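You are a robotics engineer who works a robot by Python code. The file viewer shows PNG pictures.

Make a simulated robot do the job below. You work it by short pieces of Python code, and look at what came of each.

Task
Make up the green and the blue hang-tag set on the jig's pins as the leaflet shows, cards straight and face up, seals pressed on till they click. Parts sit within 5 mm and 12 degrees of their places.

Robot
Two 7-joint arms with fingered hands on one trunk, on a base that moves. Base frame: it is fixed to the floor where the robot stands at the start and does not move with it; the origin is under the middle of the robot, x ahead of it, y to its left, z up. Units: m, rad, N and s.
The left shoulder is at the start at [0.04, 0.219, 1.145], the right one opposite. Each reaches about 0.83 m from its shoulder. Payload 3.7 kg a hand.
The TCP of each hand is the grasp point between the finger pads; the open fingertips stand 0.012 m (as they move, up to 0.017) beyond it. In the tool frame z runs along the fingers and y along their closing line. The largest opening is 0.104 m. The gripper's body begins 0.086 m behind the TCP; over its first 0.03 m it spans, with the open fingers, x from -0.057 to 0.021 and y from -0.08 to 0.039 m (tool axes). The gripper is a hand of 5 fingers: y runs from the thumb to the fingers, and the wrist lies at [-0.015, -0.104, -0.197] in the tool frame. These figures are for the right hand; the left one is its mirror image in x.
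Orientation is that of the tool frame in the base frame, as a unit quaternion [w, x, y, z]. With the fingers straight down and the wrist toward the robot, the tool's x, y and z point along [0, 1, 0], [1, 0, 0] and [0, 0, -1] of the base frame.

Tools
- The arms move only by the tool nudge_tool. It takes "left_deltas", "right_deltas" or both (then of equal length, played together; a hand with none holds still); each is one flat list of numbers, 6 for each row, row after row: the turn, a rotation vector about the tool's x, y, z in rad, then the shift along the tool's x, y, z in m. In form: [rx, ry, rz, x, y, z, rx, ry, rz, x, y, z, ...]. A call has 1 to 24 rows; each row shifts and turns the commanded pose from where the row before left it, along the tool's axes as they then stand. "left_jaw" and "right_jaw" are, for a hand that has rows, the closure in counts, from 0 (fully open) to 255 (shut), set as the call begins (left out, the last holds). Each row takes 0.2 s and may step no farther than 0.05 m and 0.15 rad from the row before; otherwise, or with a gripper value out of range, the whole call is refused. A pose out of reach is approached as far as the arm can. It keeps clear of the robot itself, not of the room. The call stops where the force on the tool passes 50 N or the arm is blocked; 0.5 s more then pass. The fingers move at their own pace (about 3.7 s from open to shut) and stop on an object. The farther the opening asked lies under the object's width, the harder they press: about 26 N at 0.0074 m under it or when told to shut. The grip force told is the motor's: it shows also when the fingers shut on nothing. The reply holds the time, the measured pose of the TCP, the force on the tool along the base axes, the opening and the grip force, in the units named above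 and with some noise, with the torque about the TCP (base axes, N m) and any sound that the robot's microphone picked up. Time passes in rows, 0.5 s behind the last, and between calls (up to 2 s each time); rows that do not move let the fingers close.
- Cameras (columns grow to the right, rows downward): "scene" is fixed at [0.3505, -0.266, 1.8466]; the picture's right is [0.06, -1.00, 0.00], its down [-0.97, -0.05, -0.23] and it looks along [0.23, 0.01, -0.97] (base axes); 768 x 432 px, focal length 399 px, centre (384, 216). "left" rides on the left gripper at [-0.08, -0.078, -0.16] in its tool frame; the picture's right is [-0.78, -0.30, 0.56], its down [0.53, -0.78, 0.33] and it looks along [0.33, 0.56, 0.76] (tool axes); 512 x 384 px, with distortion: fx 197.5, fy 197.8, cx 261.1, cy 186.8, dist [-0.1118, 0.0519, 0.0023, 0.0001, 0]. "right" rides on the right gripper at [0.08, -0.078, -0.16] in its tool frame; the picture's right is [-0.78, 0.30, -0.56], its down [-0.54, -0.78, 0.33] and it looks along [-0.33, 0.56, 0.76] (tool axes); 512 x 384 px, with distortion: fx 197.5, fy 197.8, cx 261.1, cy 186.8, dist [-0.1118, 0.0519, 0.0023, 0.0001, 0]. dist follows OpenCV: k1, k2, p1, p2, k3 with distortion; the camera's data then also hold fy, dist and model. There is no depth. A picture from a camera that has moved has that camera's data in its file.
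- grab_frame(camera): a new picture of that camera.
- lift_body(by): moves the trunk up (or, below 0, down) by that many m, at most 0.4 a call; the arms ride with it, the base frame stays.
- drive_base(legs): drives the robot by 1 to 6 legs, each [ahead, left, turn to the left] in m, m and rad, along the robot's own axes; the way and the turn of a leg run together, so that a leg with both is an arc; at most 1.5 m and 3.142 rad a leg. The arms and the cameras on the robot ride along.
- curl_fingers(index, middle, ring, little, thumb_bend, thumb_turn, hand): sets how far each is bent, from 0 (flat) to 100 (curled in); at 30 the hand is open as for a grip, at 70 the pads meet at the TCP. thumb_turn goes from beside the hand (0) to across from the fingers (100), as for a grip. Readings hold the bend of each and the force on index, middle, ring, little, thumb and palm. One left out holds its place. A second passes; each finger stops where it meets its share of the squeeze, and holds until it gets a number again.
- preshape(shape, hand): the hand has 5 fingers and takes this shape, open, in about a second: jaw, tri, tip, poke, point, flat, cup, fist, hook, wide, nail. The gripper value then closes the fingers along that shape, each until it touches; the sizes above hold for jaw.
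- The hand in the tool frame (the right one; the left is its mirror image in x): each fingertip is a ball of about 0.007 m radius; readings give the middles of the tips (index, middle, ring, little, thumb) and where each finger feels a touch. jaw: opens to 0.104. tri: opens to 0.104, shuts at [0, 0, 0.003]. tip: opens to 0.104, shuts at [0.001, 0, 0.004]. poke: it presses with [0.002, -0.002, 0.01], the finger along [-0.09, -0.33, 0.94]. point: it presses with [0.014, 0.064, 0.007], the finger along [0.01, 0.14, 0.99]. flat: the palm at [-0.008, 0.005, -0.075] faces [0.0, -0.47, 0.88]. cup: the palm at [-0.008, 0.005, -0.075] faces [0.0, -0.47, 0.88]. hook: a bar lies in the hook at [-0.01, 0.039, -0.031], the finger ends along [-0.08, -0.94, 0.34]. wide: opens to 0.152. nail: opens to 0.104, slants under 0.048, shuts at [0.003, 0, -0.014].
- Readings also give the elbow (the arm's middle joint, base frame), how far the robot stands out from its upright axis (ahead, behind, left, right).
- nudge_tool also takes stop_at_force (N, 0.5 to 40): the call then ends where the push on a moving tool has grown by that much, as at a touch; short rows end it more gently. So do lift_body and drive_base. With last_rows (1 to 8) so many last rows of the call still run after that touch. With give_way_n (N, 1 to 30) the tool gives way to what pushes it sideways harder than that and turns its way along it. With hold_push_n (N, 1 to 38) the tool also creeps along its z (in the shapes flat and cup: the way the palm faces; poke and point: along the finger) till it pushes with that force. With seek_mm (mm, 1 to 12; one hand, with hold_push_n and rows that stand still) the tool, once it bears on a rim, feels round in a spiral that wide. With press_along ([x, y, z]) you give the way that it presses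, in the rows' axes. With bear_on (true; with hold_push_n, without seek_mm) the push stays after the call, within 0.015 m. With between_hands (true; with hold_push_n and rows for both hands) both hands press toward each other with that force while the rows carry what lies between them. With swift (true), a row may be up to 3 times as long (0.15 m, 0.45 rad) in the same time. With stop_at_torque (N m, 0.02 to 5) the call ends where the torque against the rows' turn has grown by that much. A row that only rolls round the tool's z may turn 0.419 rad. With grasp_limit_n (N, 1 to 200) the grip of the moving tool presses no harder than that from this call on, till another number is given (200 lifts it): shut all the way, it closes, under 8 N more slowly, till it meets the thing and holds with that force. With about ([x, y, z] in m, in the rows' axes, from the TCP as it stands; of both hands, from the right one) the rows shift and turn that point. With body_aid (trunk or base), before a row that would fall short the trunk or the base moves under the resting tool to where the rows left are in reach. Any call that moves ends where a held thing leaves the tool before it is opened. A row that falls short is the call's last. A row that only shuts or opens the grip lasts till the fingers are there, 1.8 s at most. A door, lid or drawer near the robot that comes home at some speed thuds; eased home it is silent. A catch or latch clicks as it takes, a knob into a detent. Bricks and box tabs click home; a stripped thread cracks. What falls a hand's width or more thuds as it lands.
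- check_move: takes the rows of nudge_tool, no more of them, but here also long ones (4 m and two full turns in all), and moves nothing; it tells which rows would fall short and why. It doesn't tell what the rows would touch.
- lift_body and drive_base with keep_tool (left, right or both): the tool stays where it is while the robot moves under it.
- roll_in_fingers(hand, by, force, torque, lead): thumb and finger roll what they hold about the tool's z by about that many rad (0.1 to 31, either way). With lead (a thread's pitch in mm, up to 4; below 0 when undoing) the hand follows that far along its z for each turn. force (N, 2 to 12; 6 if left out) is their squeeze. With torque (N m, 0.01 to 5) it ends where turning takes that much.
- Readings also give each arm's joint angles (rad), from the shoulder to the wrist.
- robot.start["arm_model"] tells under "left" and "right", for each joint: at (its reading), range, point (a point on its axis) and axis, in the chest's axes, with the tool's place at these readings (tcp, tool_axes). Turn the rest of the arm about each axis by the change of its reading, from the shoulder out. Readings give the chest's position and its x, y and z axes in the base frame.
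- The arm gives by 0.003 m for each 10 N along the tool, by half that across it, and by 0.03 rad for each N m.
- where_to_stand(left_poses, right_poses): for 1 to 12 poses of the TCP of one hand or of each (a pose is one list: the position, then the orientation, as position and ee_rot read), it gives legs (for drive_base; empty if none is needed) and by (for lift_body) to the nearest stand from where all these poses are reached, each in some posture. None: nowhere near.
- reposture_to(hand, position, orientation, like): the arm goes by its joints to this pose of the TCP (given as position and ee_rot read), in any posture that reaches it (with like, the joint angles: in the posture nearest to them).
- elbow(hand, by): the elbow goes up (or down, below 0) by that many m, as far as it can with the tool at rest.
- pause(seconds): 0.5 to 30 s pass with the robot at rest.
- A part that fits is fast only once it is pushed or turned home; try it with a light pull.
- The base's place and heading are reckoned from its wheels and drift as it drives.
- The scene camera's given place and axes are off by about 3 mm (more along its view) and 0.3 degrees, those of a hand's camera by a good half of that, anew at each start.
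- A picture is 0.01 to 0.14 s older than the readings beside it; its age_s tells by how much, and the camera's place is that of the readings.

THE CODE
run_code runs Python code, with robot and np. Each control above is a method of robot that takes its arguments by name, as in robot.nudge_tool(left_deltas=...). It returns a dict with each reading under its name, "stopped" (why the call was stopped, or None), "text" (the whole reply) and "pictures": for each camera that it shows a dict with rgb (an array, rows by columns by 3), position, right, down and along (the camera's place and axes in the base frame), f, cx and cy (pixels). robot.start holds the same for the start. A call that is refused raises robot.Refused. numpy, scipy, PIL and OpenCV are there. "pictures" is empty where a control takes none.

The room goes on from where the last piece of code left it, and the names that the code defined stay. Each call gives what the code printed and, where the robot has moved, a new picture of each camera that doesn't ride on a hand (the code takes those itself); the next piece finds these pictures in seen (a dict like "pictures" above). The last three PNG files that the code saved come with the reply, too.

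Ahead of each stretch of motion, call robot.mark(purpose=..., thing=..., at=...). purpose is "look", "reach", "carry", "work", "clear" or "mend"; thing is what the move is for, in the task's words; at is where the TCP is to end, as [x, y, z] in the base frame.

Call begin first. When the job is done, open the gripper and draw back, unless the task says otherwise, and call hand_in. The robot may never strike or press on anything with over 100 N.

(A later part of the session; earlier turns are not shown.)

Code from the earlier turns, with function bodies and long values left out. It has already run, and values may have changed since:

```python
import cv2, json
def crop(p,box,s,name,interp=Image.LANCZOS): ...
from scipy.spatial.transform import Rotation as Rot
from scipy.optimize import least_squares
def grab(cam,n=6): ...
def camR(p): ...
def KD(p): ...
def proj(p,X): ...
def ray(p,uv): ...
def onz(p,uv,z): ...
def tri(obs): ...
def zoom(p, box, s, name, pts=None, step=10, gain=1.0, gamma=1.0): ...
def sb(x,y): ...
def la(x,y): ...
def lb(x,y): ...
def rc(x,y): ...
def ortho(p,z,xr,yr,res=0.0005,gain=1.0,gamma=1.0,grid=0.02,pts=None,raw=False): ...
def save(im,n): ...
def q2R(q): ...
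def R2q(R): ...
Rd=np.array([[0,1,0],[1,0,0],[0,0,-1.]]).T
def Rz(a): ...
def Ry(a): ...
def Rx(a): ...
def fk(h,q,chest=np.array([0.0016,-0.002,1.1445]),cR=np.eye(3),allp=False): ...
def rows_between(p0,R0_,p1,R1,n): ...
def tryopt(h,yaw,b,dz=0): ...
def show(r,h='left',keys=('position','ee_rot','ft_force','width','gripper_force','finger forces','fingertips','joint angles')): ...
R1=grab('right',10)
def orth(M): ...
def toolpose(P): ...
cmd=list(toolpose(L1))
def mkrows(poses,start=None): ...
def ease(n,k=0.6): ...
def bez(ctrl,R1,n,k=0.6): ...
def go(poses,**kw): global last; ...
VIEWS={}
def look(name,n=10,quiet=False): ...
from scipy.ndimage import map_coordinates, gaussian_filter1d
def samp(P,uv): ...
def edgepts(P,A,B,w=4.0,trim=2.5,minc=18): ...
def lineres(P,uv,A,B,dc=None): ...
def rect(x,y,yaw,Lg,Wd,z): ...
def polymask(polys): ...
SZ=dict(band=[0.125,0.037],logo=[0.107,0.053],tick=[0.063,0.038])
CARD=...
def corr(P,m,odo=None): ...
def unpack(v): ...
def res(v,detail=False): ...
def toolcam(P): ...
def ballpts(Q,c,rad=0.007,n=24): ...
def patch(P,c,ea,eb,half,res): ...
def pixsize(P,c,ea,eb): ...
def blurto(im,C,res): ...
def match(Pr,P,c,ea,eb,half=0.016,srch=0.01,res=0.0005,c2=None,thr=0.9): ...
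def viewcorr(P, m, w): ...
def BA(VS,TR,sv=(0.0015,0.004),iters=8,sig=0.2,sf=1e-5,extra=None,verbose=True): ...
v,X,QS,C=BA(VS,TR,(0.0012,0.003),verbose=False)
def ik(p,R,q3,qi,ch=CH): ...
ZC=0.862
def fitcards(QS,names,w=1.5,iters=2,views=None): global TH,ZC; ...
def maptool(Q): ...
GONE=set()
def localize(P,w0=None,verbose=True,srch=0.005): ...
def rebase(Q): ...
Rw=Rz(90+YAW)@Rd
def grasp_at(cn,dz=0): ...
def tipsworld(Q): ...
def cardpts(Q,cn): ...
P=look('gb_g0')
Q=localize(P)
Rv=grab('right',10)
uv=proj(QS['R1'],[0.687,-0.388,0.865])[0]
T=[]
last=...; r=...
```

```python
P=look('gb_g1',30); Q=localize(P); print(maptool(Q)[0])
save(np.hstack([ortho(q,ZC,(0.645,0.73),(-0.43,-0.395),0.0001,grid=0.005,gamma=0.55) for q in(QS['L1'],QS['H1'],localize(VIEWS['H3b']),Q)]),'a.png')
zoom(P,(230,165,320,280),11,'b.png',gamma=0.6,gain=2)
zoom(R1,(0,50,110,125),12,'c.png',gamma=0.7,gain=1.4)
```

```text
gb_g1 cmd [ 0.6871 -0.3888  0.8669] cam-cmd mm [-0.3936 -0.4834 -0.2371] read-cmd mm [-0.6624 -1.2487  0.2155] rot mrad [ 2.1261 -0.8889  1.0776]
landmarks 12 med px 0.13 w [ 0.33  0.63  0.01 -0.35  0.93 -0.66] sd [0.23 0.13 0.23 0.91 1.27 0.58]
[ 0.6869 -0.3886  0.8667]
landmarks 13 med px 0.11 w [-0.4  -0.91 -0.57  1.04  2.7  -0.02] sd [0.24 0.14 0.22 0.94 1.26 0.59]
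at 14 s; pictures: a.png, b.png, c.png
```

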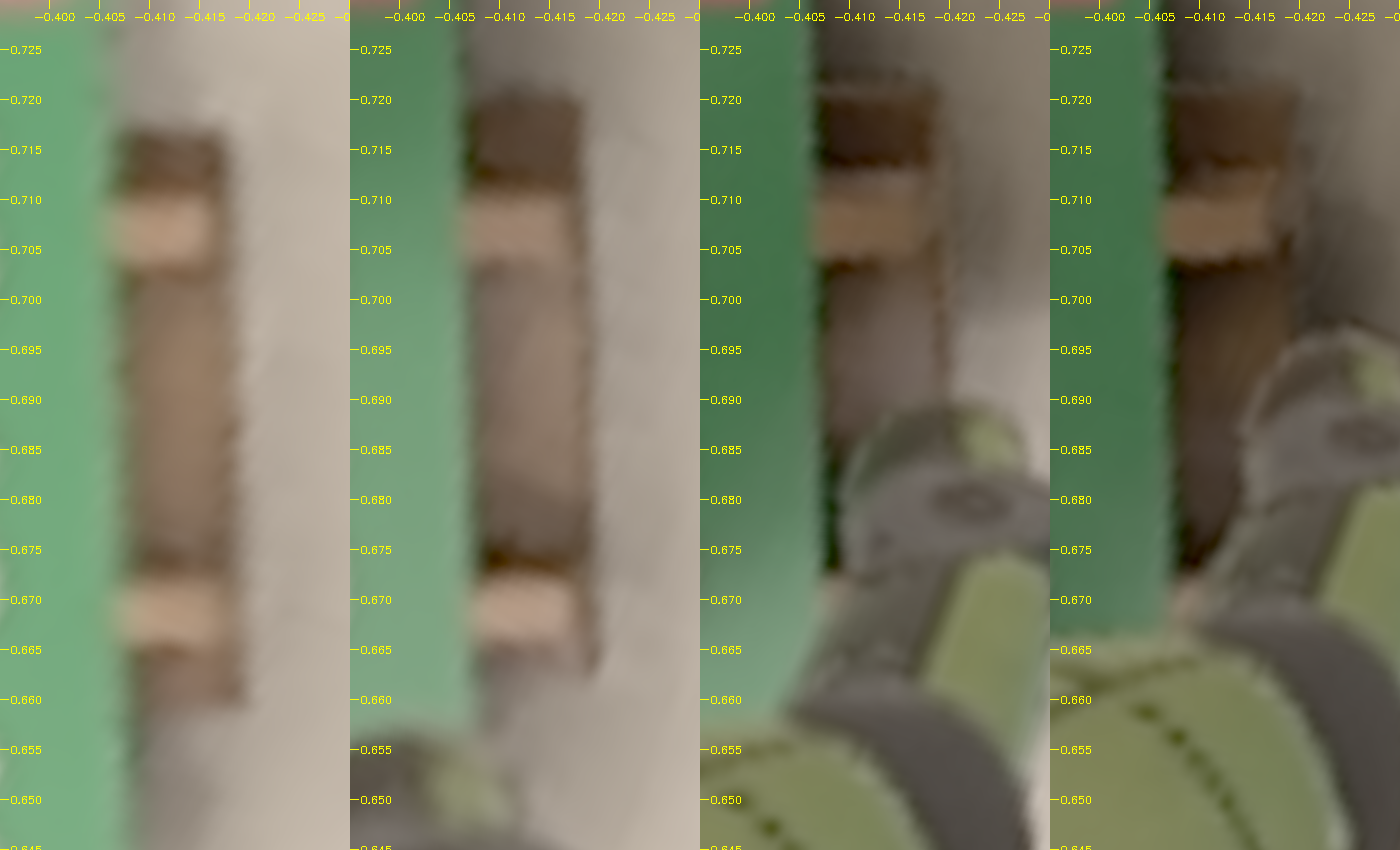

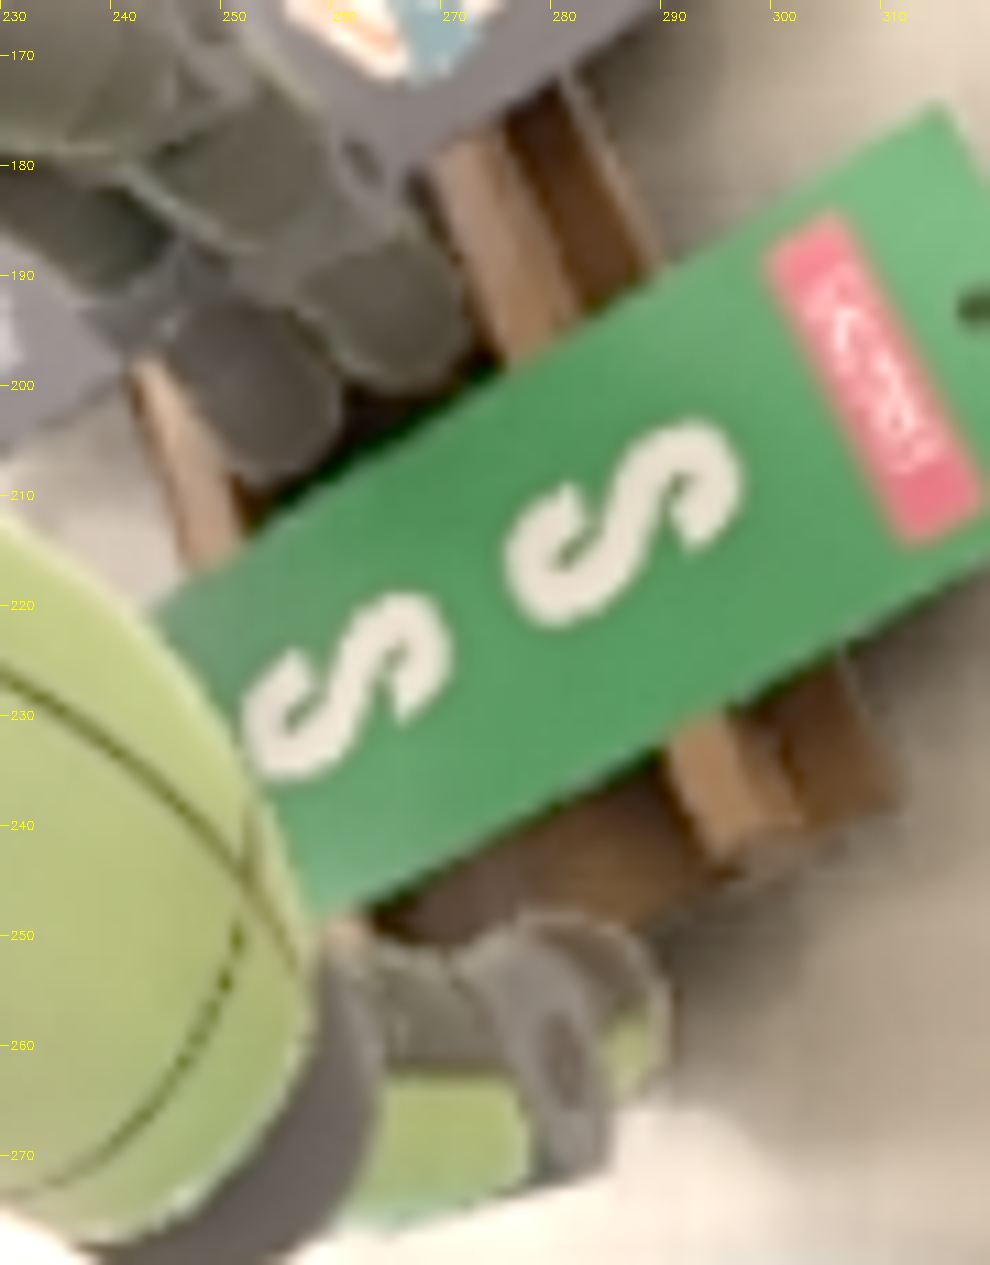

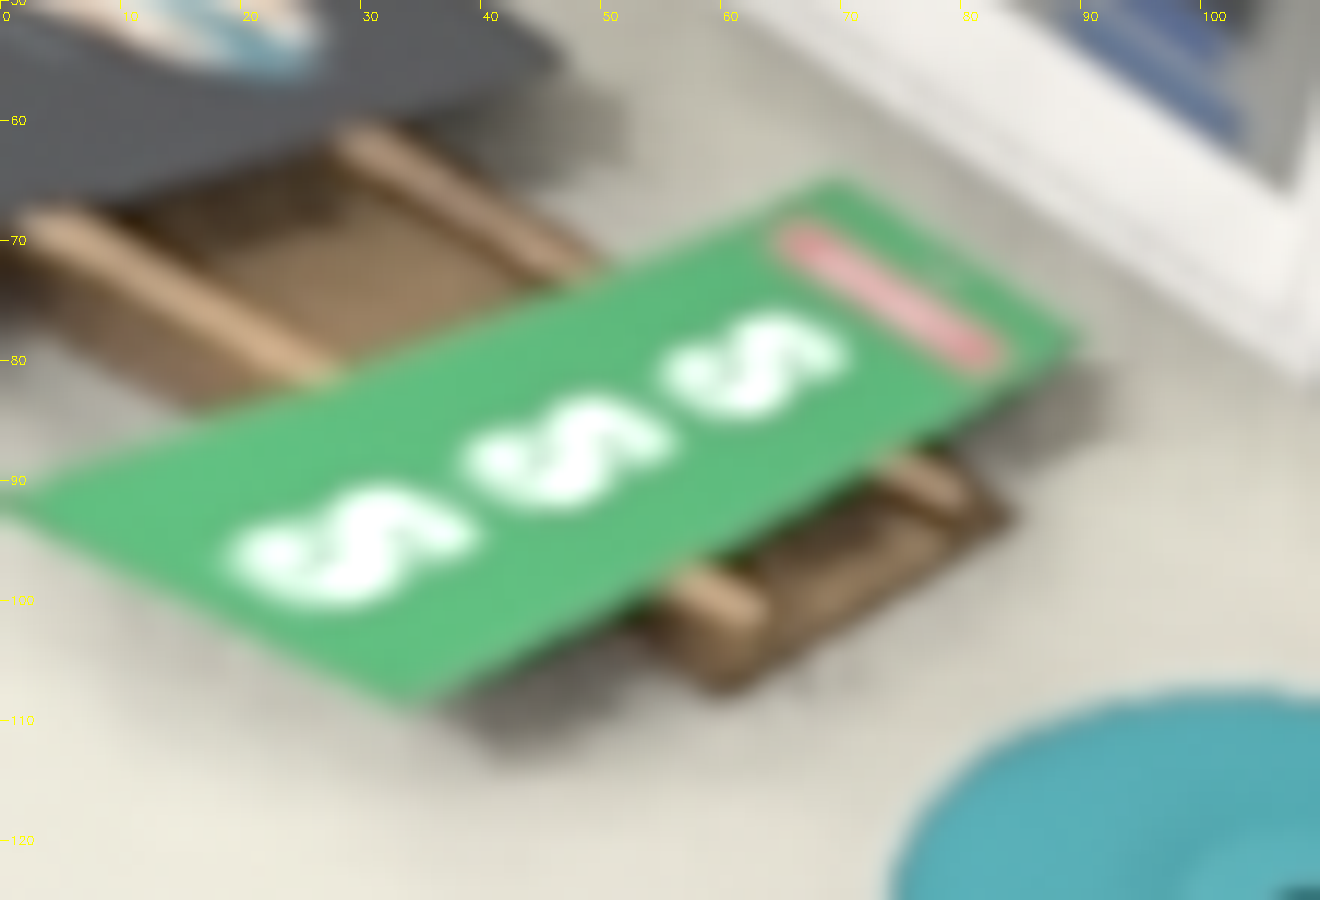

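```python
r=go([(cmd[0]+[0,0.0003,0.0015],cmd[1])]); show(r)
P=look('gb_g2'); Q=localize(P); rebase(Q); Qpre=Q; print(cmd[0])
```

```text
t 15.1 stopped: None
   position [0.6869, -0.3902, 0.8677]
   ee_rot [-0.001, -0.013, 1.0, 0.0]
   ft_force [0.6, -0.8, 0.0]
   width 0.0503
   gripper_force 0.0
   finger forces [0.0, 1.5, 0.1, 0.0, 0.0, 0.0]
   fingertips [[-0.0087, 0.0322, 0.0039], [0.0085, 0.0333, 0.0044], [0.0258, -0.006, -0.0554], [0.0361, -0.0084, -0.0618], [-0.0001, -0.0324, 0.0025]]
   joint angles [1.552, -0.068, -1.836, 1.056, -1.73, 1.916, -0.452]
   left_touch [None, [0.0126, 0.0321, 0.0097], None, None, None]
gb_g2 cmd [ 0.6871 -0.3885  0.8684] cam-cmd mm [ 0.1701 -0.998  -1.1282] read-cmd mm [-0.1624 -1.7487 -0.6845] rot mrad [ 1.1906 -1.1323 -0.5624]
landmarks 12 med px 0.11 w [ 0.19  0.62 -0.04  0.1   0.19 -0.41] sd [0.22 0.13 0.23 0.9  1.26 0.58]
map-cmd mm [ 0.36 -0.32 -1.14] mrad [ 1.3 -0.9 -1. ]
[ 0.6874 -0.3888  0.8672]
at 15 s; pictures: scene
```

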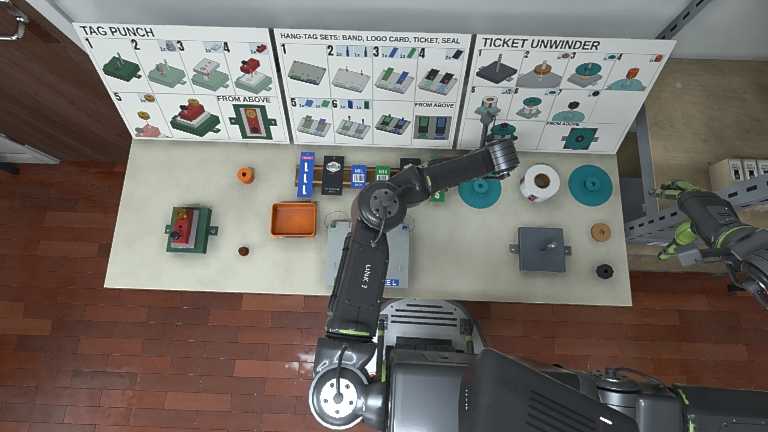

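```python
def hold(n=1,**kw): return go([(cmd[0].copy(),cmd[1])]*n,**kw)
r=hold(1,left_jaw=190,grasp_limit_n=5); show(r)
P=look('gb_g3'); Q=localize(P); print(maptool(Q)[0])
zoom(P,(230,165,345,280),10,'a.png',gamma=0.7,gain=1.6,pts=cardpts(Q,'gb'))
```

```text
t 16.4 stopped: None
   position [0.6867, -0.3902, 0.8674]
   ee_rot [-0.001, -0.013, 1.0, -0.001]
   ft_force [0.3, 0.0, -0.1]
   width 0.0331
   gripper_force 3.4
   finger forces [0.2, 0.3, 0.0, 0.0, 0.0, 0.0]
   fingertips [[-0.0086, 0.0227, 0.0039], [0.0091, 0.0234, 0.0043], [0.0247, -0.007, -0.0618], [0.036, -0.0071, -0.068], [-0.0004, -0.0212, 0.0022]]
   joint angles [1.552, -0.066, -1.836, 1.058, -1.73, 1.915, -0.45]
   left_mean force [0.4, 0.43, 0.42]
   left_touch [None, [0.0148, 0.0234, 0.0029], None, None, None]
   right_mean force [-0.03, -0.24, -0.02]
gb_g3 cmd [ 0.6874 -0.3888  0.8672] cam-cmd mm [-0.4048 -0.6029 -0.3315] read-cmd mm [-0.7186 -1.4244  0.159 ] rot mrad [-2.0061 -0.2164  0.7165]
landmarks 10 med px 0.09 w [ 0.08  0.43  0.26 -0.86 -0.03 -0.8 ] sd [0.23 0.15 0.35 1.24 1.44 0.7 ]
[ 0.6872 -0.389   0.8671]
at 16 s; pictures: scene, a.png
```

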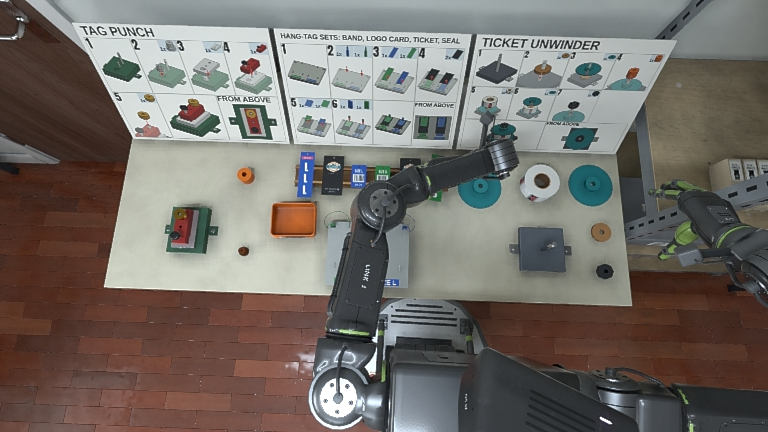

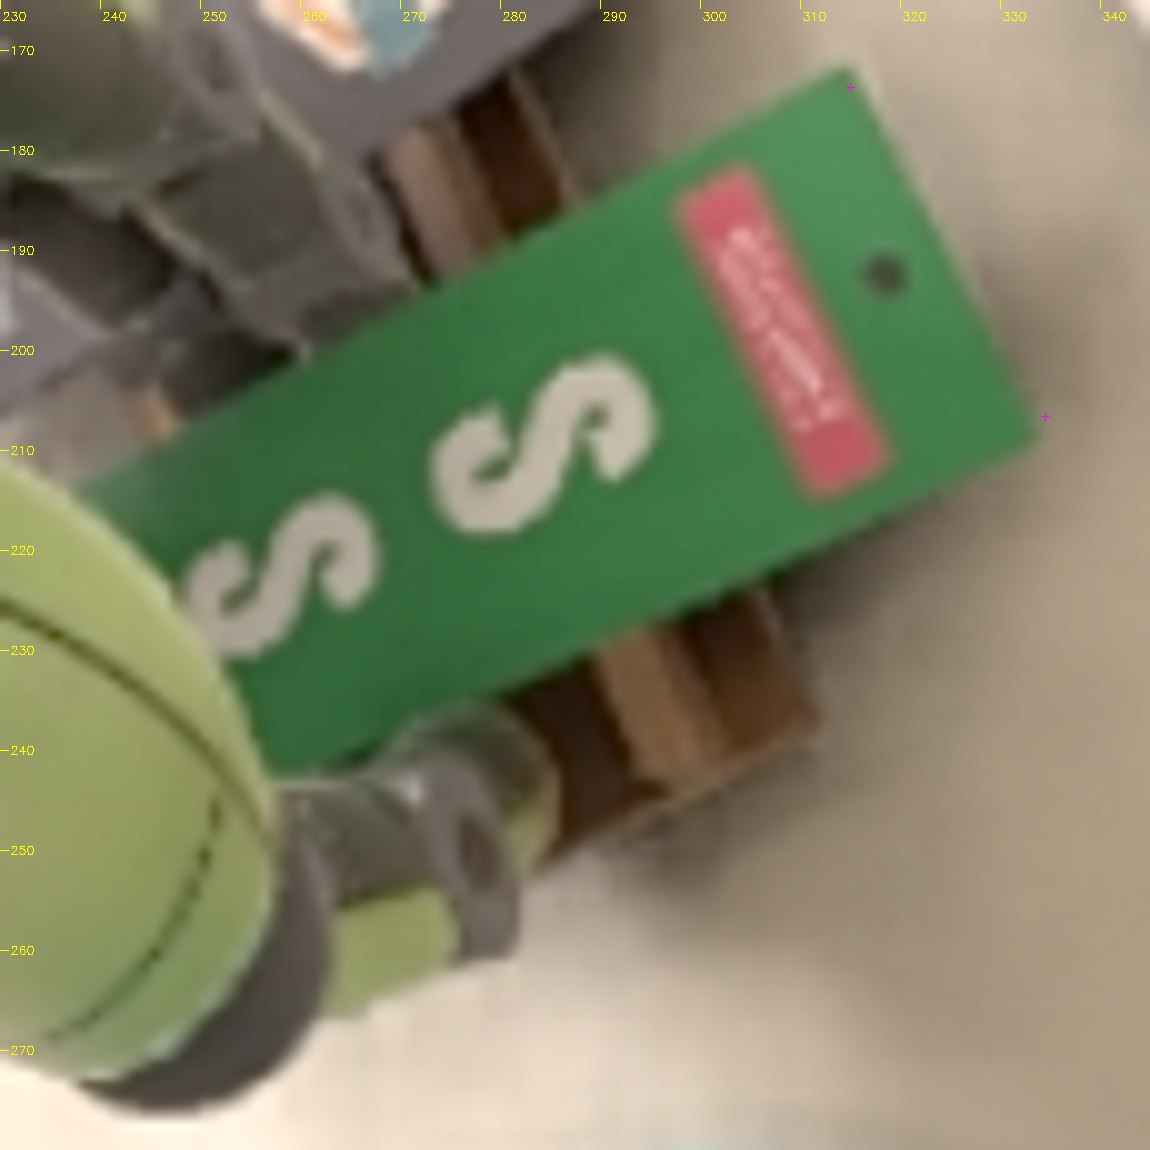

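```python
def cardcorners(ty,x):
    # x: centre xyz + rotvec
    Lg,Wd=SZ[ty]; c=np.array([[1,1,0],[1,-1,0],[-1,-1,0],[-1,1,0]])*[Lg/2,Wd/2,0]
    return c@Rot.from_rotvec(x[3:]).as_matrix().T+x[:3]
def holeof(ty,x): return x[:3]+Rot.from_rotvec(x[3:]).apply([SZ[ty][0]/2-0.006,0,0])
def intool(Q,X):
    p,R=maptool(Q); return (np.array(X)-p)@R
def fingermask(Q):
    m=polymask([[(0,384),(0,238),(92,226),(190,146),(225,148),(228,180),(222,203),(240,210),(254,226),(260,243),(275,243),(290,262),(283,275),(250,286),(196,270),(140,384)]]).astype(np.uint8)
    for c,rad in zip(tipsworld(Q),(0.006,0.006,0.009)):
        cv2.fillPoly(m,[np.round(ballpts(Q,c,rad)).astype(np.int32)],1)
    return m>0
def fitpose(Q,ty,x0,ws=(3,1.2,0.8),pri=(0.01,0.2),mask=None,minc=12):
    Q['mask']=fingermask(Q) if mask is None else mask; x=np.array(x0,float)
    for w in ws:
        Cc=cardcorners(ty,x); E=[edgepts(Q,Cc[e],Cc[(e+1)%4],w=w,minc=minc) for e in range(4)]; D=[ray(Q,u)@camR(Q) if len(u) else None for u in E]
        def f(x):
            Cc=cardcorners(ty,x)
            return np.concatenate([lineres(Q,E[e],Cc[e],Cc[(e+1)%4],D[e])/0.15 for e in range(4) if len(E[e])]+[(x[:3]-x0[:3])/pri[0],(x[3:]-x0[3:])/pri[1]])
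        s=least_squares(f,x,x_scale=1e-3,loss='soft_l1',f_scale=2); x=s.x
    print('edges',[len(u) for u in E],'rms px %.2f'%(np.sqrt(np.mean(s.fun[:-6]**2))*0.15),'centre',x[:3],'deg',np.round(np.degrees(x[3:]),2),'sd',np.round(np.sqrt(np.diag(np.linalg.inv(s.jac.T@s.jac)))*[1e3,1e3,1e3,57,57,57],2))
    return x,np.vstack(E)
P=look('gb_g4',16); Q=localize(P)
zoom(P,(230,165,345,280),10,'a.png',gamma=0.7,gain=1.6,pts=cardpts(Q,'gb'))
Rv=grab('right',10);zoom(Rv,(0,50,110,125),12,'b.png',gamma=0.7,gain=1.4)
Q3=localize(VIEWS['gb_g3'])
x0=np.r_[CARD['gb'][1:3],ZC,0,0,np.radians(1.5)]
def f(x):
    Cc=cardcorners('band',x)
    return np.r_[(proj(Q3,Cc[:2])-[[315.3,171.4],[334,208.6]]).ravel(),lineres(Q3,[[240,212.5],[280,189.6]],Cc[3],Cc[0]),lineres(Q3,[[263,241.3],[295,227]],Cc[1],Cc[2]),(x-x0)*0.1]
x=least_squares(f,x0,x_scale=1e-3).x
x,E=fitpose(Q3,'band',x,ws=(1.5,1)); Cc=cardcorners('band',x); print(Cc); print('edge mids in tool',intool(Q3,[(Cc[0]+Cc[3])/2,(Cc[1]+Cc[2])/2]))
```

```text
gb_g4 cmd [ 0.6874 -0.3888  0.8672] cam-cmd mm [-0.4048 -0.6029 -0.3315] read-cmd mm [-0.7186 -1.4244  0.159 ] rot mrad [-2.0061 -0.2164  0.7165]
landmarks 10 med px 0.09 w [ 0.09  0.43  0.26 -0.87 -0.02 -0.79] sd [0.23 0.15 0.35 1.24 1.44 0.7 ]
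landmarks 10 med px 0.09 w [ 0.08  0.43  0.26 -0.86 -0.03 -0.8 ] sd [0.23 0.15 0.35 1.24 1.44 0.7 ]
edges [42, 53, 0, 54] rms px 0.16 centre [ 0.688  -0.3847  0.8653] deg [17.48 -1.09 -3.54] sd [0.06 0.25 0.59 1.15 0.46 0.14]
[[ 0.7512 -0.3709  0.8715]
 [ 0.749  -0.4064  0.8602]
 [ 0.6249 -0.3985  0.8591]
 [ 0.627  -0.363   0.8703]]
edge mids in tool [[-0.0025  0.022  -0.0038]
 [ 0.0006 -0.0134  0.0074]]
at 16 s; pictures: a.png, b.png
```

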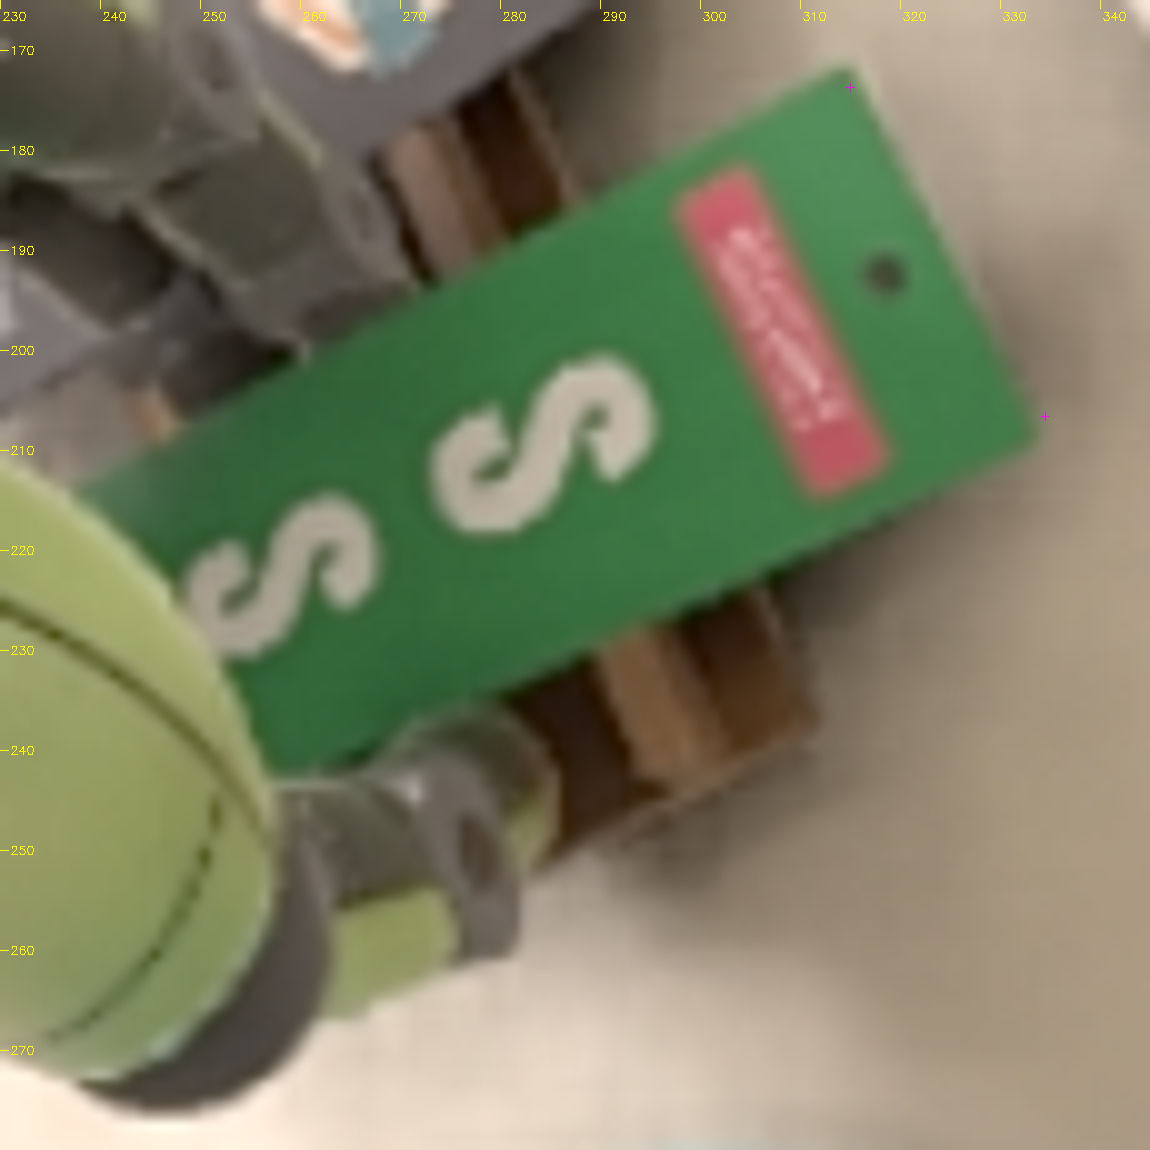

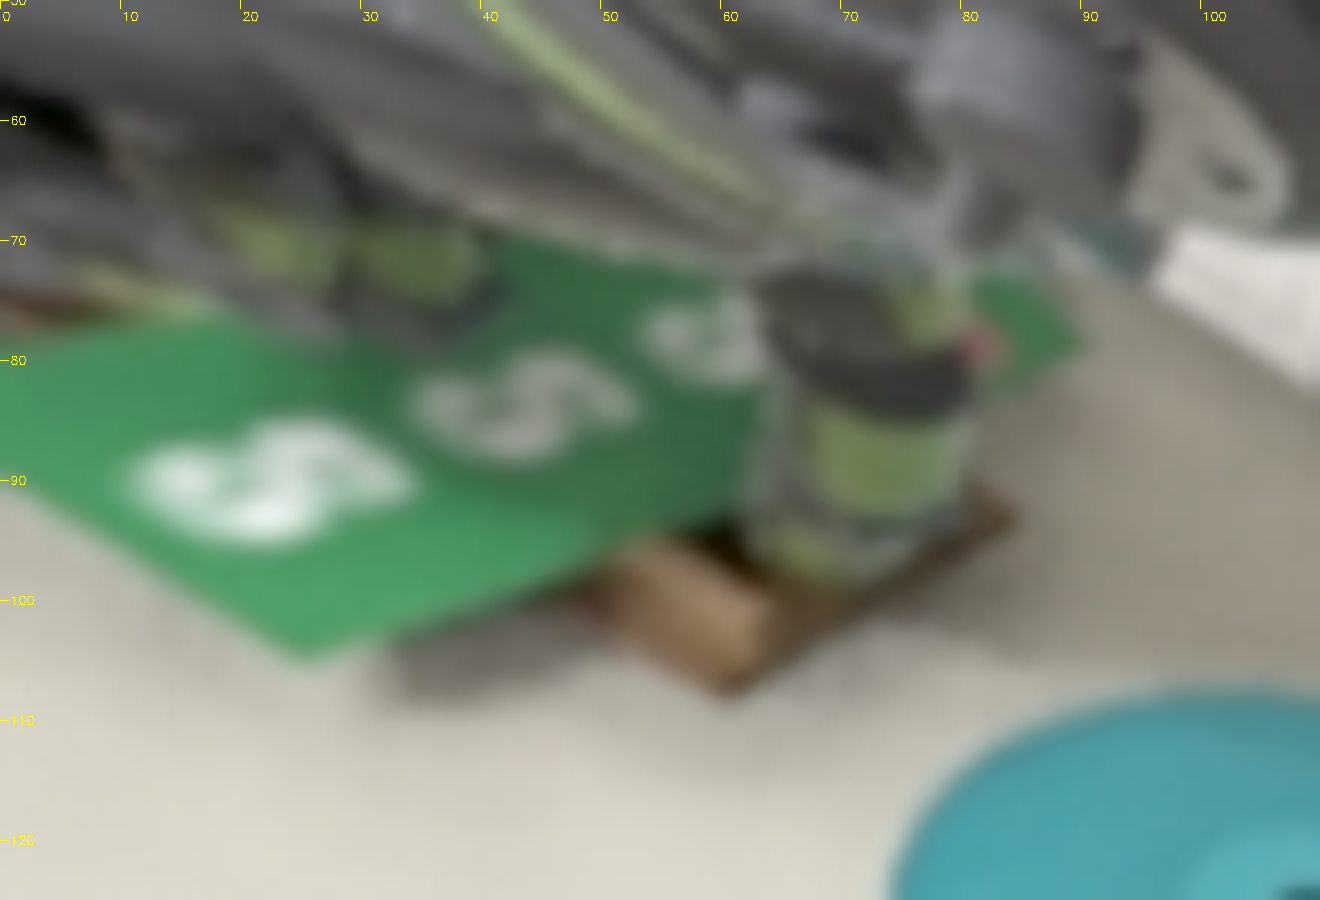

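```python
rebase(Q)
robot.mark(purpose='mend',thing='green band',at=list(cmd[0]+[0.0005,0.003,0.0035]))
r=go(bez([cmd[0]+[0.0005,0.003,0.0035]],cmd[1],4),left_jaw=132); show(r)
P=look('gb_m1'); Q=localize(P); rebase(Q); print(cmd[0])
x,E=fitpose(Q,'band',np.r_[0.688,-0.384,ZC,0,0,np.radians(-2)],ws=(4,2,1)); Cc=cardcorners('band',x); print(Cc); print('edge mids in tool',intool(Q,[(Cc[0]+Cc[3])/2,(Cc[1]+Cc[2])/2]))
zoom(P,(230,165,345,280),10,'a.png',gamma=0.7,gain=1.6,pts=proj(Q,Cc))
```

```text
map-cmd mm [-0.25 -0.25 -0.14] mrad [-2.9 -0.2 -0.1]
t 18.1 stopped: None
   position [0.6877, -0.3876, 0.871]
   ee_rot [-0.001, -0.014, 1.0, -0.001]
   ft_force [-0.6, 0.1, 0.5]
   width 0.0504
   gripper_force 0.0
   finger forces [0.0, 0.1, 0.0, 0.1, 0.1, 0.0]
   fingertips [[-0.0087, 0.0321, 0.0045], [0.0094, 0.0323, 0.0042], [0.0243, -0.0071, -0.056], [0.036, -0.0083, -0.0619], [0.0, -0.0331, 0.0028]]
   joint angles [1.517, -0.047, -1.765, 1.07, -1.801, 1.96, -0.459]
gb_m1 cmd [ 0.6877 -0.386   0.8706] cam-cmd mm [-0.268   0.8079 -0.3526] read-cmd mm [ 0.0363 -1.5739  0.3987] rot mrad [ 1.0253 -0.8586  1.572 ]
landmarks 12 med px 0.18 w [-0.08 -0.79  1.28 -0.89 -2.14 -0.31] sd [0.27 0.19 0.31 1.17 1.54 0.77]
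map-cmd mm [ 0.02 -0.1   0.69] mrad [ 0.1 -3.   1.3]
[ 0.6877 -0.3861  0.8713]
edges [38, 62, 0, 76] rms px 0.18 centre [ 0.6867 -0.3829  0.8542] deg [ 7.29 -0.74 -0.97] sd [0.15 0.67 1.65 1.68 0.42 0.16]
[[ 0.7492 -0.3655  0.8574]
 [ 0.7486 -0.4026  0.8526]
 [ 0.6242 -0.4004  0.8511]
 [ 0.6248 -0.3633  0.8559]]
edge mids in tool [[ 0.0001  0.0217  0.0147]
 [ 0.0018 -0.0153  0.0194]]
at 18 s; pictures: scene, a.png
```

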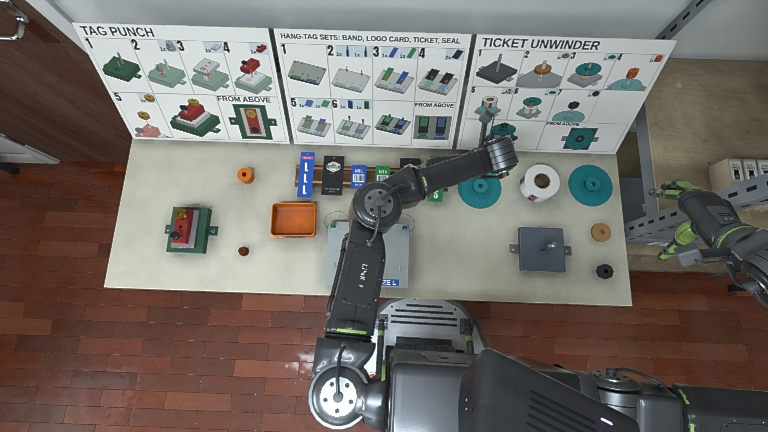

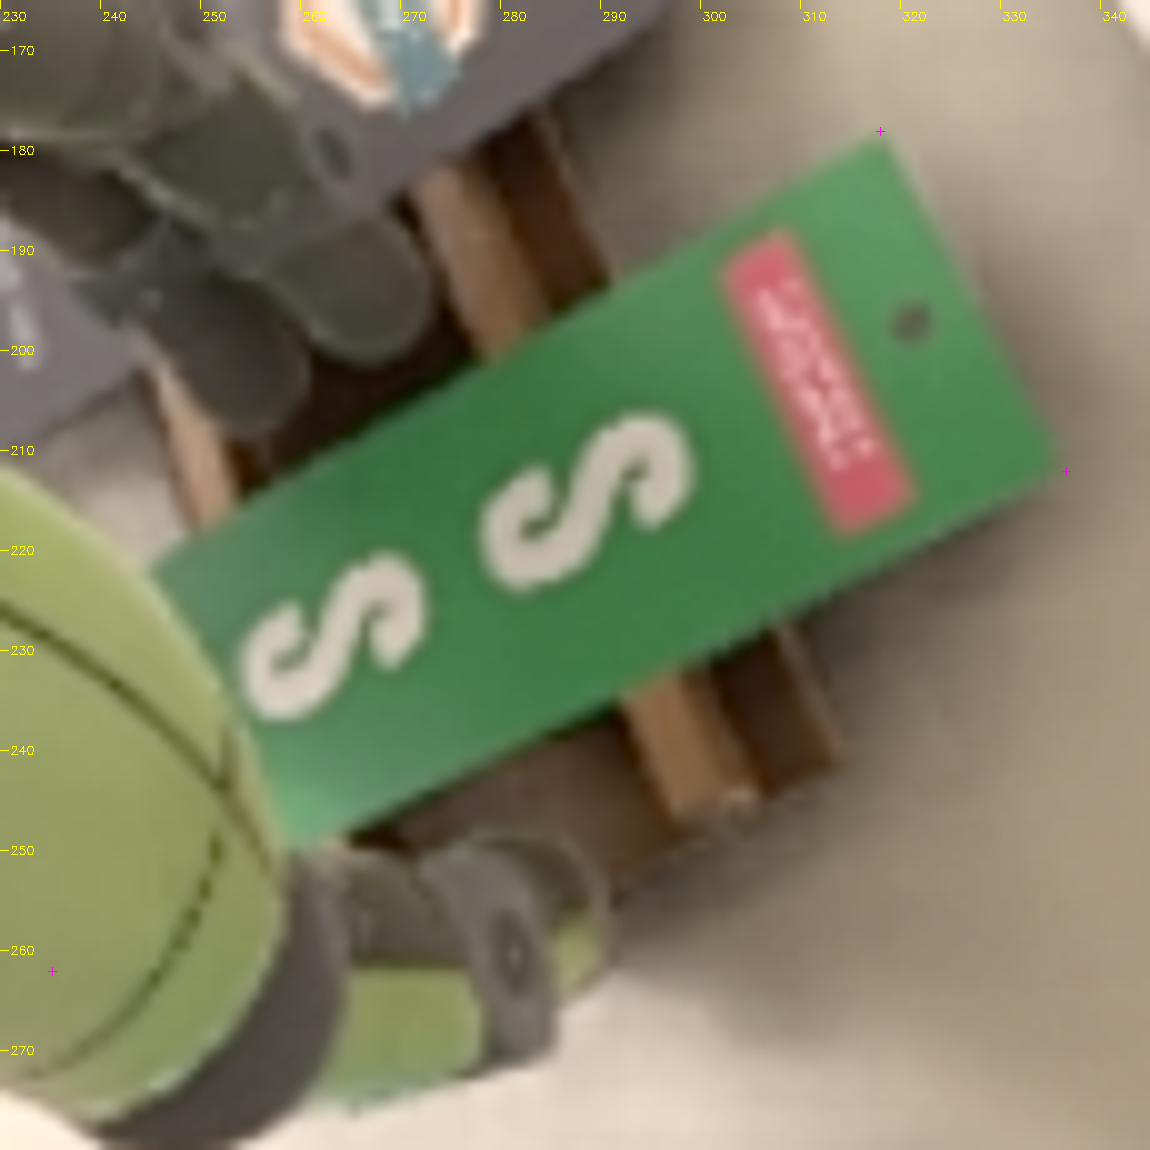

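```python
GONE.add('gb')
from scipy.ndimage import gaussian_filter
def cardgrid(ty,res=0.0006,m=0.0022):
    Lg,Wd=SZ[ty]; a=np.arange(-Lg/2+m,Lg/2-m,res); b=np.arange(-Wd/2+m,Wd/2-m+1e-9,res); A,B=np.meshgrid(a,b,indexing='ij')
    return np.stack([A,B,0*A],-1)
def xf(x,G): return G@Rot.from_rotvec(x[3:]).as_matrix().T+x[:3]
def sampcard(Q,x,G):
    uv=proj(Q,xf(x,G).reshape(-1,3)).reshape(G.shape[:2]+(2,))
    if 'sm' not in Q: Q['sm']=cv2.GaussianBlur(Q['rgbf'],(0,0),0.6)
    return np.stack([map_coordinates(Q['sm'][...,c],[uv[...,1]-.5,uv[...,0]-.5],order=1,mode='nearest') for c in range(3)],-1),uv
def vismask(Q,uv):
    m=cv2.dilate(fingermask(Q).astype(np.uint8),np.ones((5,5),np.uint8))>0
    return ~m[np.clip(uv[...,1].astype(int),0,383),np.clip(uv[...,0].astype(int),0,511)]
def hp(I,M):
    W=gaussian_filter(M*1.0,5)[...,None]+1e-6; return (I-gaussian_filter(I*M[...,None],(5,5,0))/W)[M]
def fittex(Q,ty,x0,Qr,xr,pri=(0.01,0.01,0.01,0.2,0.2,0.2),ws=(3,1.2,0.9),verbose=True):
    G=cardgrid(ty); T,uvr=sampcard(Qr,xr,G); Mr=vismask(Qr,uvr)&(np.hypot(G[...,0]-(SZ[ty][0]/2-0.006),G[...,1])>0.0045)
    Qr['mask']=fingermask(Qr); Cr=cardcorners(ty,xr); eb=[]
    for e in range(4):
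        u=edgepts(Qr,Cr[e],Cr[(e+1)%4],w=1.2,minc=12); eb.append(np.median(lineres(Qr,u,Cr[e],Cr[(e+1)%4])) if len(u) else 0)
    Q['mask']=fingermask(Q); x=np.array(x0,float); pri=np.array(pri)
    for w in ws:
        Cc=cardcorners(ty,x); E=[edgepts(Q,Cc[e],Cc[(e+1)%4],w=w,minc=12) for e in range(4)]; D=[ray(Q,u)@camR(Q) if len(u) else None for u in E]
        M=Mr&vismask(Q,sampcard(Q,x,G)[1]); Th=hp(T,M); a=G[M][:,0:1]/0.03
        Bs=np.stack([(Th*a**k*np.eye(3)[c]).ravel() for k in range(3) for c in range(3)],1); Bq=np.linalg.qr(Bs)[0]
        def f(x):
            Cc=cardcorners(ty,x); I=hp(sampcard(Q,x,G)[0],M).ravel(); e=(I-Bq@(Bq.T@I))/np.linalg.norm(I)*250
            return np.concatenate([e]+[(lineres(Q,E[k],Cc[k],Cc[(k+1)%4],D[k])-eb[k])/0.3 for k in range(4) if len(E[k])]+[(x-x0)/pri])
        s=least_squares(f,x,x_scale=[1e-3]*3+[0.02]*3,loss='soft_l1',f_scale=2,diff_step=None,max_nfev=40); x=s.x
    n=M.sum()*3
    if verbose: print('edges',[len(u) for u in E],'tex res %.2f'%(np.linalg.norm(s.fun[:n])/250),'centre',x[:3],'deg',np.round(np.degrees(x[3:]),2),'sd',np.round(np.sqrt(np.diag(np.linalg.inv(s.jac.T@s.jac)))*[1e3,1e3,1e3,57,57,57],2))
    return x
def rackx(cn): return np.r_[CARD[cn][1:3],ZC,0,0,np.radians(CARD[cn][3])]
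def report(Q,ty,x):
    Cc=cardcorners(ty,x); print('  edge mids in tool mm',np.round(intool(Q,[(Cc[0]+Cc[3])/2,(Cc[1]+Cc[2])/2])*1e3,1).tolist(),'hole in tool',np.round(intool(Q,holeof(ty,x))*1e3,2),'hole',holeof(ty,x))
Qpre=localize(VIEWS['gb_g2']); Q=localize(VIEWS['gb_m1']); rebase(Q); print(cmd[0])
QH3=localize(VIEWS['H3b'])
x=fittex(QH3,'band',rackx('gb'),Qpre,rackx('gb')); report(QH3,'band',x)
x=fittex(Q,'band',np.r_[0.688,-0.387,ZC,0,0,np.radians(-0.5)],Qpre,rackx('gb')); report(Q,'band',x); xm=x
Q3=localize(VIEWS['gb_g3']); x=fittex(Q3,'band',np.r_[0.688,-0.3847,0.8653,np.radians([17.5,-1,-3.5])],Qpre,rackx('gb')); report(Q3,'band',x)
```

```text
landmarks 10 med px 0.08 w [ 0.05  0.51  0.17 -0.31 -0.5  -0.46] sd [0.24 0.15 0.36 1.24 1.44 0.71]
landmarks 10 med px 0.11 w [ 0.15 -0.39  1.07 -0.89 -0.4  -0.57] sd [0.24 0.15 0.36 1.29 1.61 0.68]
map-cmd mm [-0.02  0.42 -0.07] mrad [ 0.   1.7 -0.3]
[ 0.6877 -0.3857  0.8712]
landmarks 11 med px 0.12 w [-0.47 -0.98 -0.55  1.09  2.03  0.17] sd [0.25 0.16 0.36 1.31 1.58 0.68]
edges [37, 61, 0, 77] tex res 0.16 centre [ 0.6875 -0.3878  0.8614] deg [0.23 0.01 1.56] sd [0.04 0.05 0.1  0.15 0.12 0.06]
  edge mids in tool mm [[-1.0, 18.2, 17.9], [-0.9, -19.1, 18.1]] hole in tool [-57.16  -0.5   17.93] hole [ 0.7437 -0.3862  0.8614]
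edges [38, 58, 0, 75] tex res 0.13 centre [ 0.6875 -0.3854  0.8615] deg [ 0.31 -0.09 -0.66] sd [0.04 0.05 0.1  0.14 0.11 0.05]
  edge mids in tool mm [[-0.5, 19.0, 9.6], [0.9, -18.3, 9.8]] hole in tool [-55.96  -1.82   9.64] hole [ 0.7437 -0.386   0.8616]
landmarks 10 med px 0.09 w [ 0.09  0.43  0.26 -0.89 -0.03 -0.78] sd [0.23 0.15 0.35 1.24 1.44 0.7 ]
edges [42, 53, 0, 57] tex res 0.16 centre [ 0.6883 -0.385   0.8666] deg [14.12 -0.71 -3.37] sd [0.04 0.05 0.09 0.23 0.12 0.05]
  edge mids in tool mm [[-2.7, 22.1, -4.1], [0.3, -14.0, 5.0]] hole in tool [-57.19  -0.77   0.17] hole [ 0.7444 -0.3883  0.8669]
at 18 s; pictures: none, as the robot has not moved
```

```python
def Rgrip(yaw,roll=3.0): return Rz(yaw)@Rx(roll)@Rz(90)@Rd
tp=np.array([0.6875,-0.3857,0.8616+0.0075])
robot.mark(purpose='reach',thing='green band',at=list(tp))
r=go(bez([tp],Rgrip(0.0),3),left_jaw=150); show(r)
P=look('gb_m2'); Q=localize(P); rebase(Q); print(cmd[0])
x=fittex(Q,'band',xm,Qpre,rackx('gb')); report(Q,'band',x); xm=x
zoom(P,(230,165,345,280),10,'a.png',gamma=0.7,gain=1.6)
```

```text
t 19.0 stopped: None
   position [0.6875, -0.3886, 0.8683]
   ee_rot [-0.004, -0.001, 1.0, 0.025]
   ft_force [0.4, 0.6, 0.4]
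   width 0.0436
   gripper_force 0.0
   finger forces [0.1, 0.1, 0.1, 0.0, 0.0, 0.0]
   fingertips [[-0.0093, 0.028, 0.0036], [0.0089, 0.028, 0.0038], [0.0243, -0.0071, -0.056], [0.0363, -0.008, -0.0607], [-0.0003, -0.03, 0.0034]]
   joint angles [1.515, -0.084, -1.794, 1.031, -1.815, 1.979, -0.492]
gb_m2 cmd [ 0.6875 -0.3857  0.8691] cam-cmd mm [ 0.3989 -0.4322  0.298 ] read-cmd mm [ 0.  -2.9 -0.8] rot mrad [-1.4612  4.0113  0.8929]
landmarks 10 med px 0.13 w [ 0.08 -0.9  -0.42 -0.71  0.72  0.52] sd [0.24 0.16 0.4  1.46 1.62 0.75]
map-cmd mm [ 0.32 -1.48 -0.12] mrad [-2.2  4.7  1.4]
[ 0.6878 -0.3872  0.869 ]
edges [37, 66, 0, 67] tex res 0.15 centre [ 0.6873 -0.3854  0.8614] deg [ 0.48  0.06 -0.55] sd [0.04 0.05 0.09 0.13 0.1  0.06]
  edge mids in tool mm [[0.2, 20.1, 8.4], [0.6, -17.2, 6.9]] hole in tool [-55.75   0.82   7.42] hole [ 0.7435 -0.3859  0.8613]
at 19 s; pictures: scene, a.png
```

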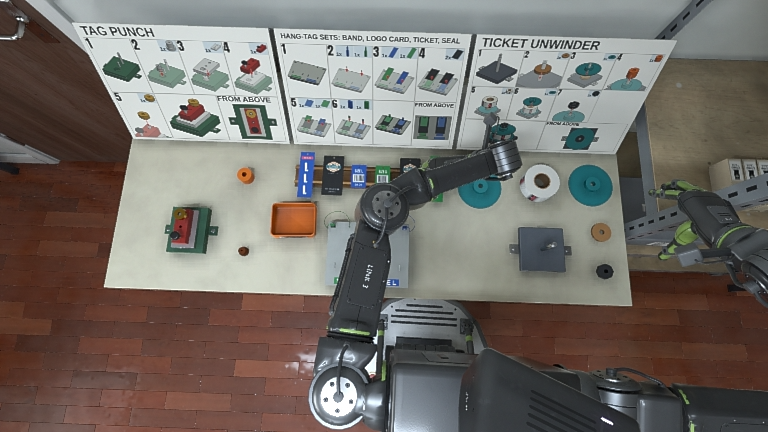

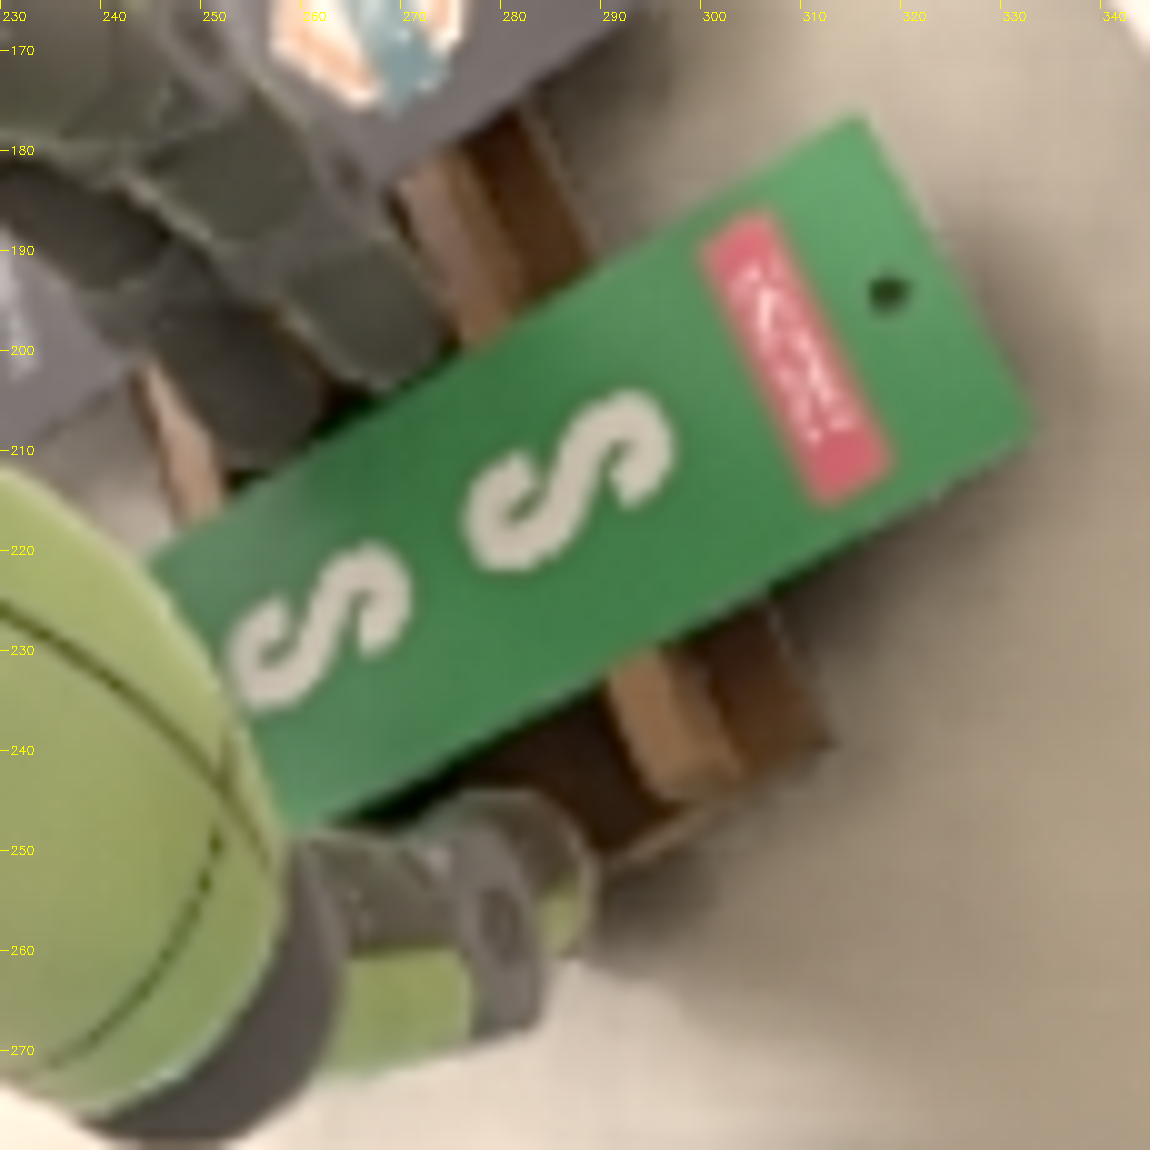

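```python
r=go(bez([cmd[0]+[0,0.0015,0]],cmd[1],3),left_jaw=178,grasp_limit_n=3); show(r)
P=look('gb_m3'); Q=localize(P); rebase(Q); print(cmd[0])
x=fittex(Q,'band',xm,Qpre,rackx('gb')); report(Q,'band',x); xm=x
zoom(P,(230,165,345,280),10,'a.png',gamma=0.7,gain=1.6)
```

```text
t 20.4 stopped: None
   position [0.6875, -0.3859, 0.869]
   ee_rot [-0.004, -0.001, 1.0, 0.025]
   ft_force [0.3, -1.1, 0.8]
   width 0.0356
   gripper_force 3.4
   finger forces [1.2, 1.5, 0.0, 0.0, 2.9, 0.0]
   fingertips [[-0.009, 0.0235, 0.0031], [0.0089, 0.0228, 0.0037], [0.0248, -0.0059, -0.0611], [0.0377, -0.0074, -0.0659], [0.0007, -0.0255, 0.0034]]
   joint angles [1.515, -0.079, -1.794, 1.038, -1.815, 1.977, -0.49]
   left_touch [[-0.0092, 0.0172, 0.0055], [0.0087, 0.019, 0.0058], None, None, [0.0005, -0.0189, 0.0036]]
gb_m3 cmd [ 0.6878 -0.3857  0.869 ] cam-cmd mm [-1.4362  0.3059  0.4528] read-cmd mm [-0.3243 -0.2163  0.0224] rot mrad [-0.1548  0.5971 -1.6179]
landmarks 9 med px 0.15 w [ 1.09  0.53 -0.07 -0.25 -1.36  1.55] sd [0.28 0.16 0.42 1.55 1.93 0.79]
map-cmd mm [-0.27  0.67  0.25] mrad [-0.4 -0.8 -0.1]
[ 0.6876 -0.385   0.8692]
edges [37, 54, 0, 55] tex res 0.16 centre [ 0.6874 -0.386   0.8617] deg [-0.26 -0.35 -0.52] sd [0.04 0.05 0.09 0.13 0.1  0.06]
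  edge mids in tool mm [[-0.0, 17.3, 8.5], [0.4, -20.0, 6.5]] hole in tool [-56.02  -1.87   6.88] hole [ 0.7436 -0.3865  0.862 ]
at 20 s; pictures: scene, a.png
```

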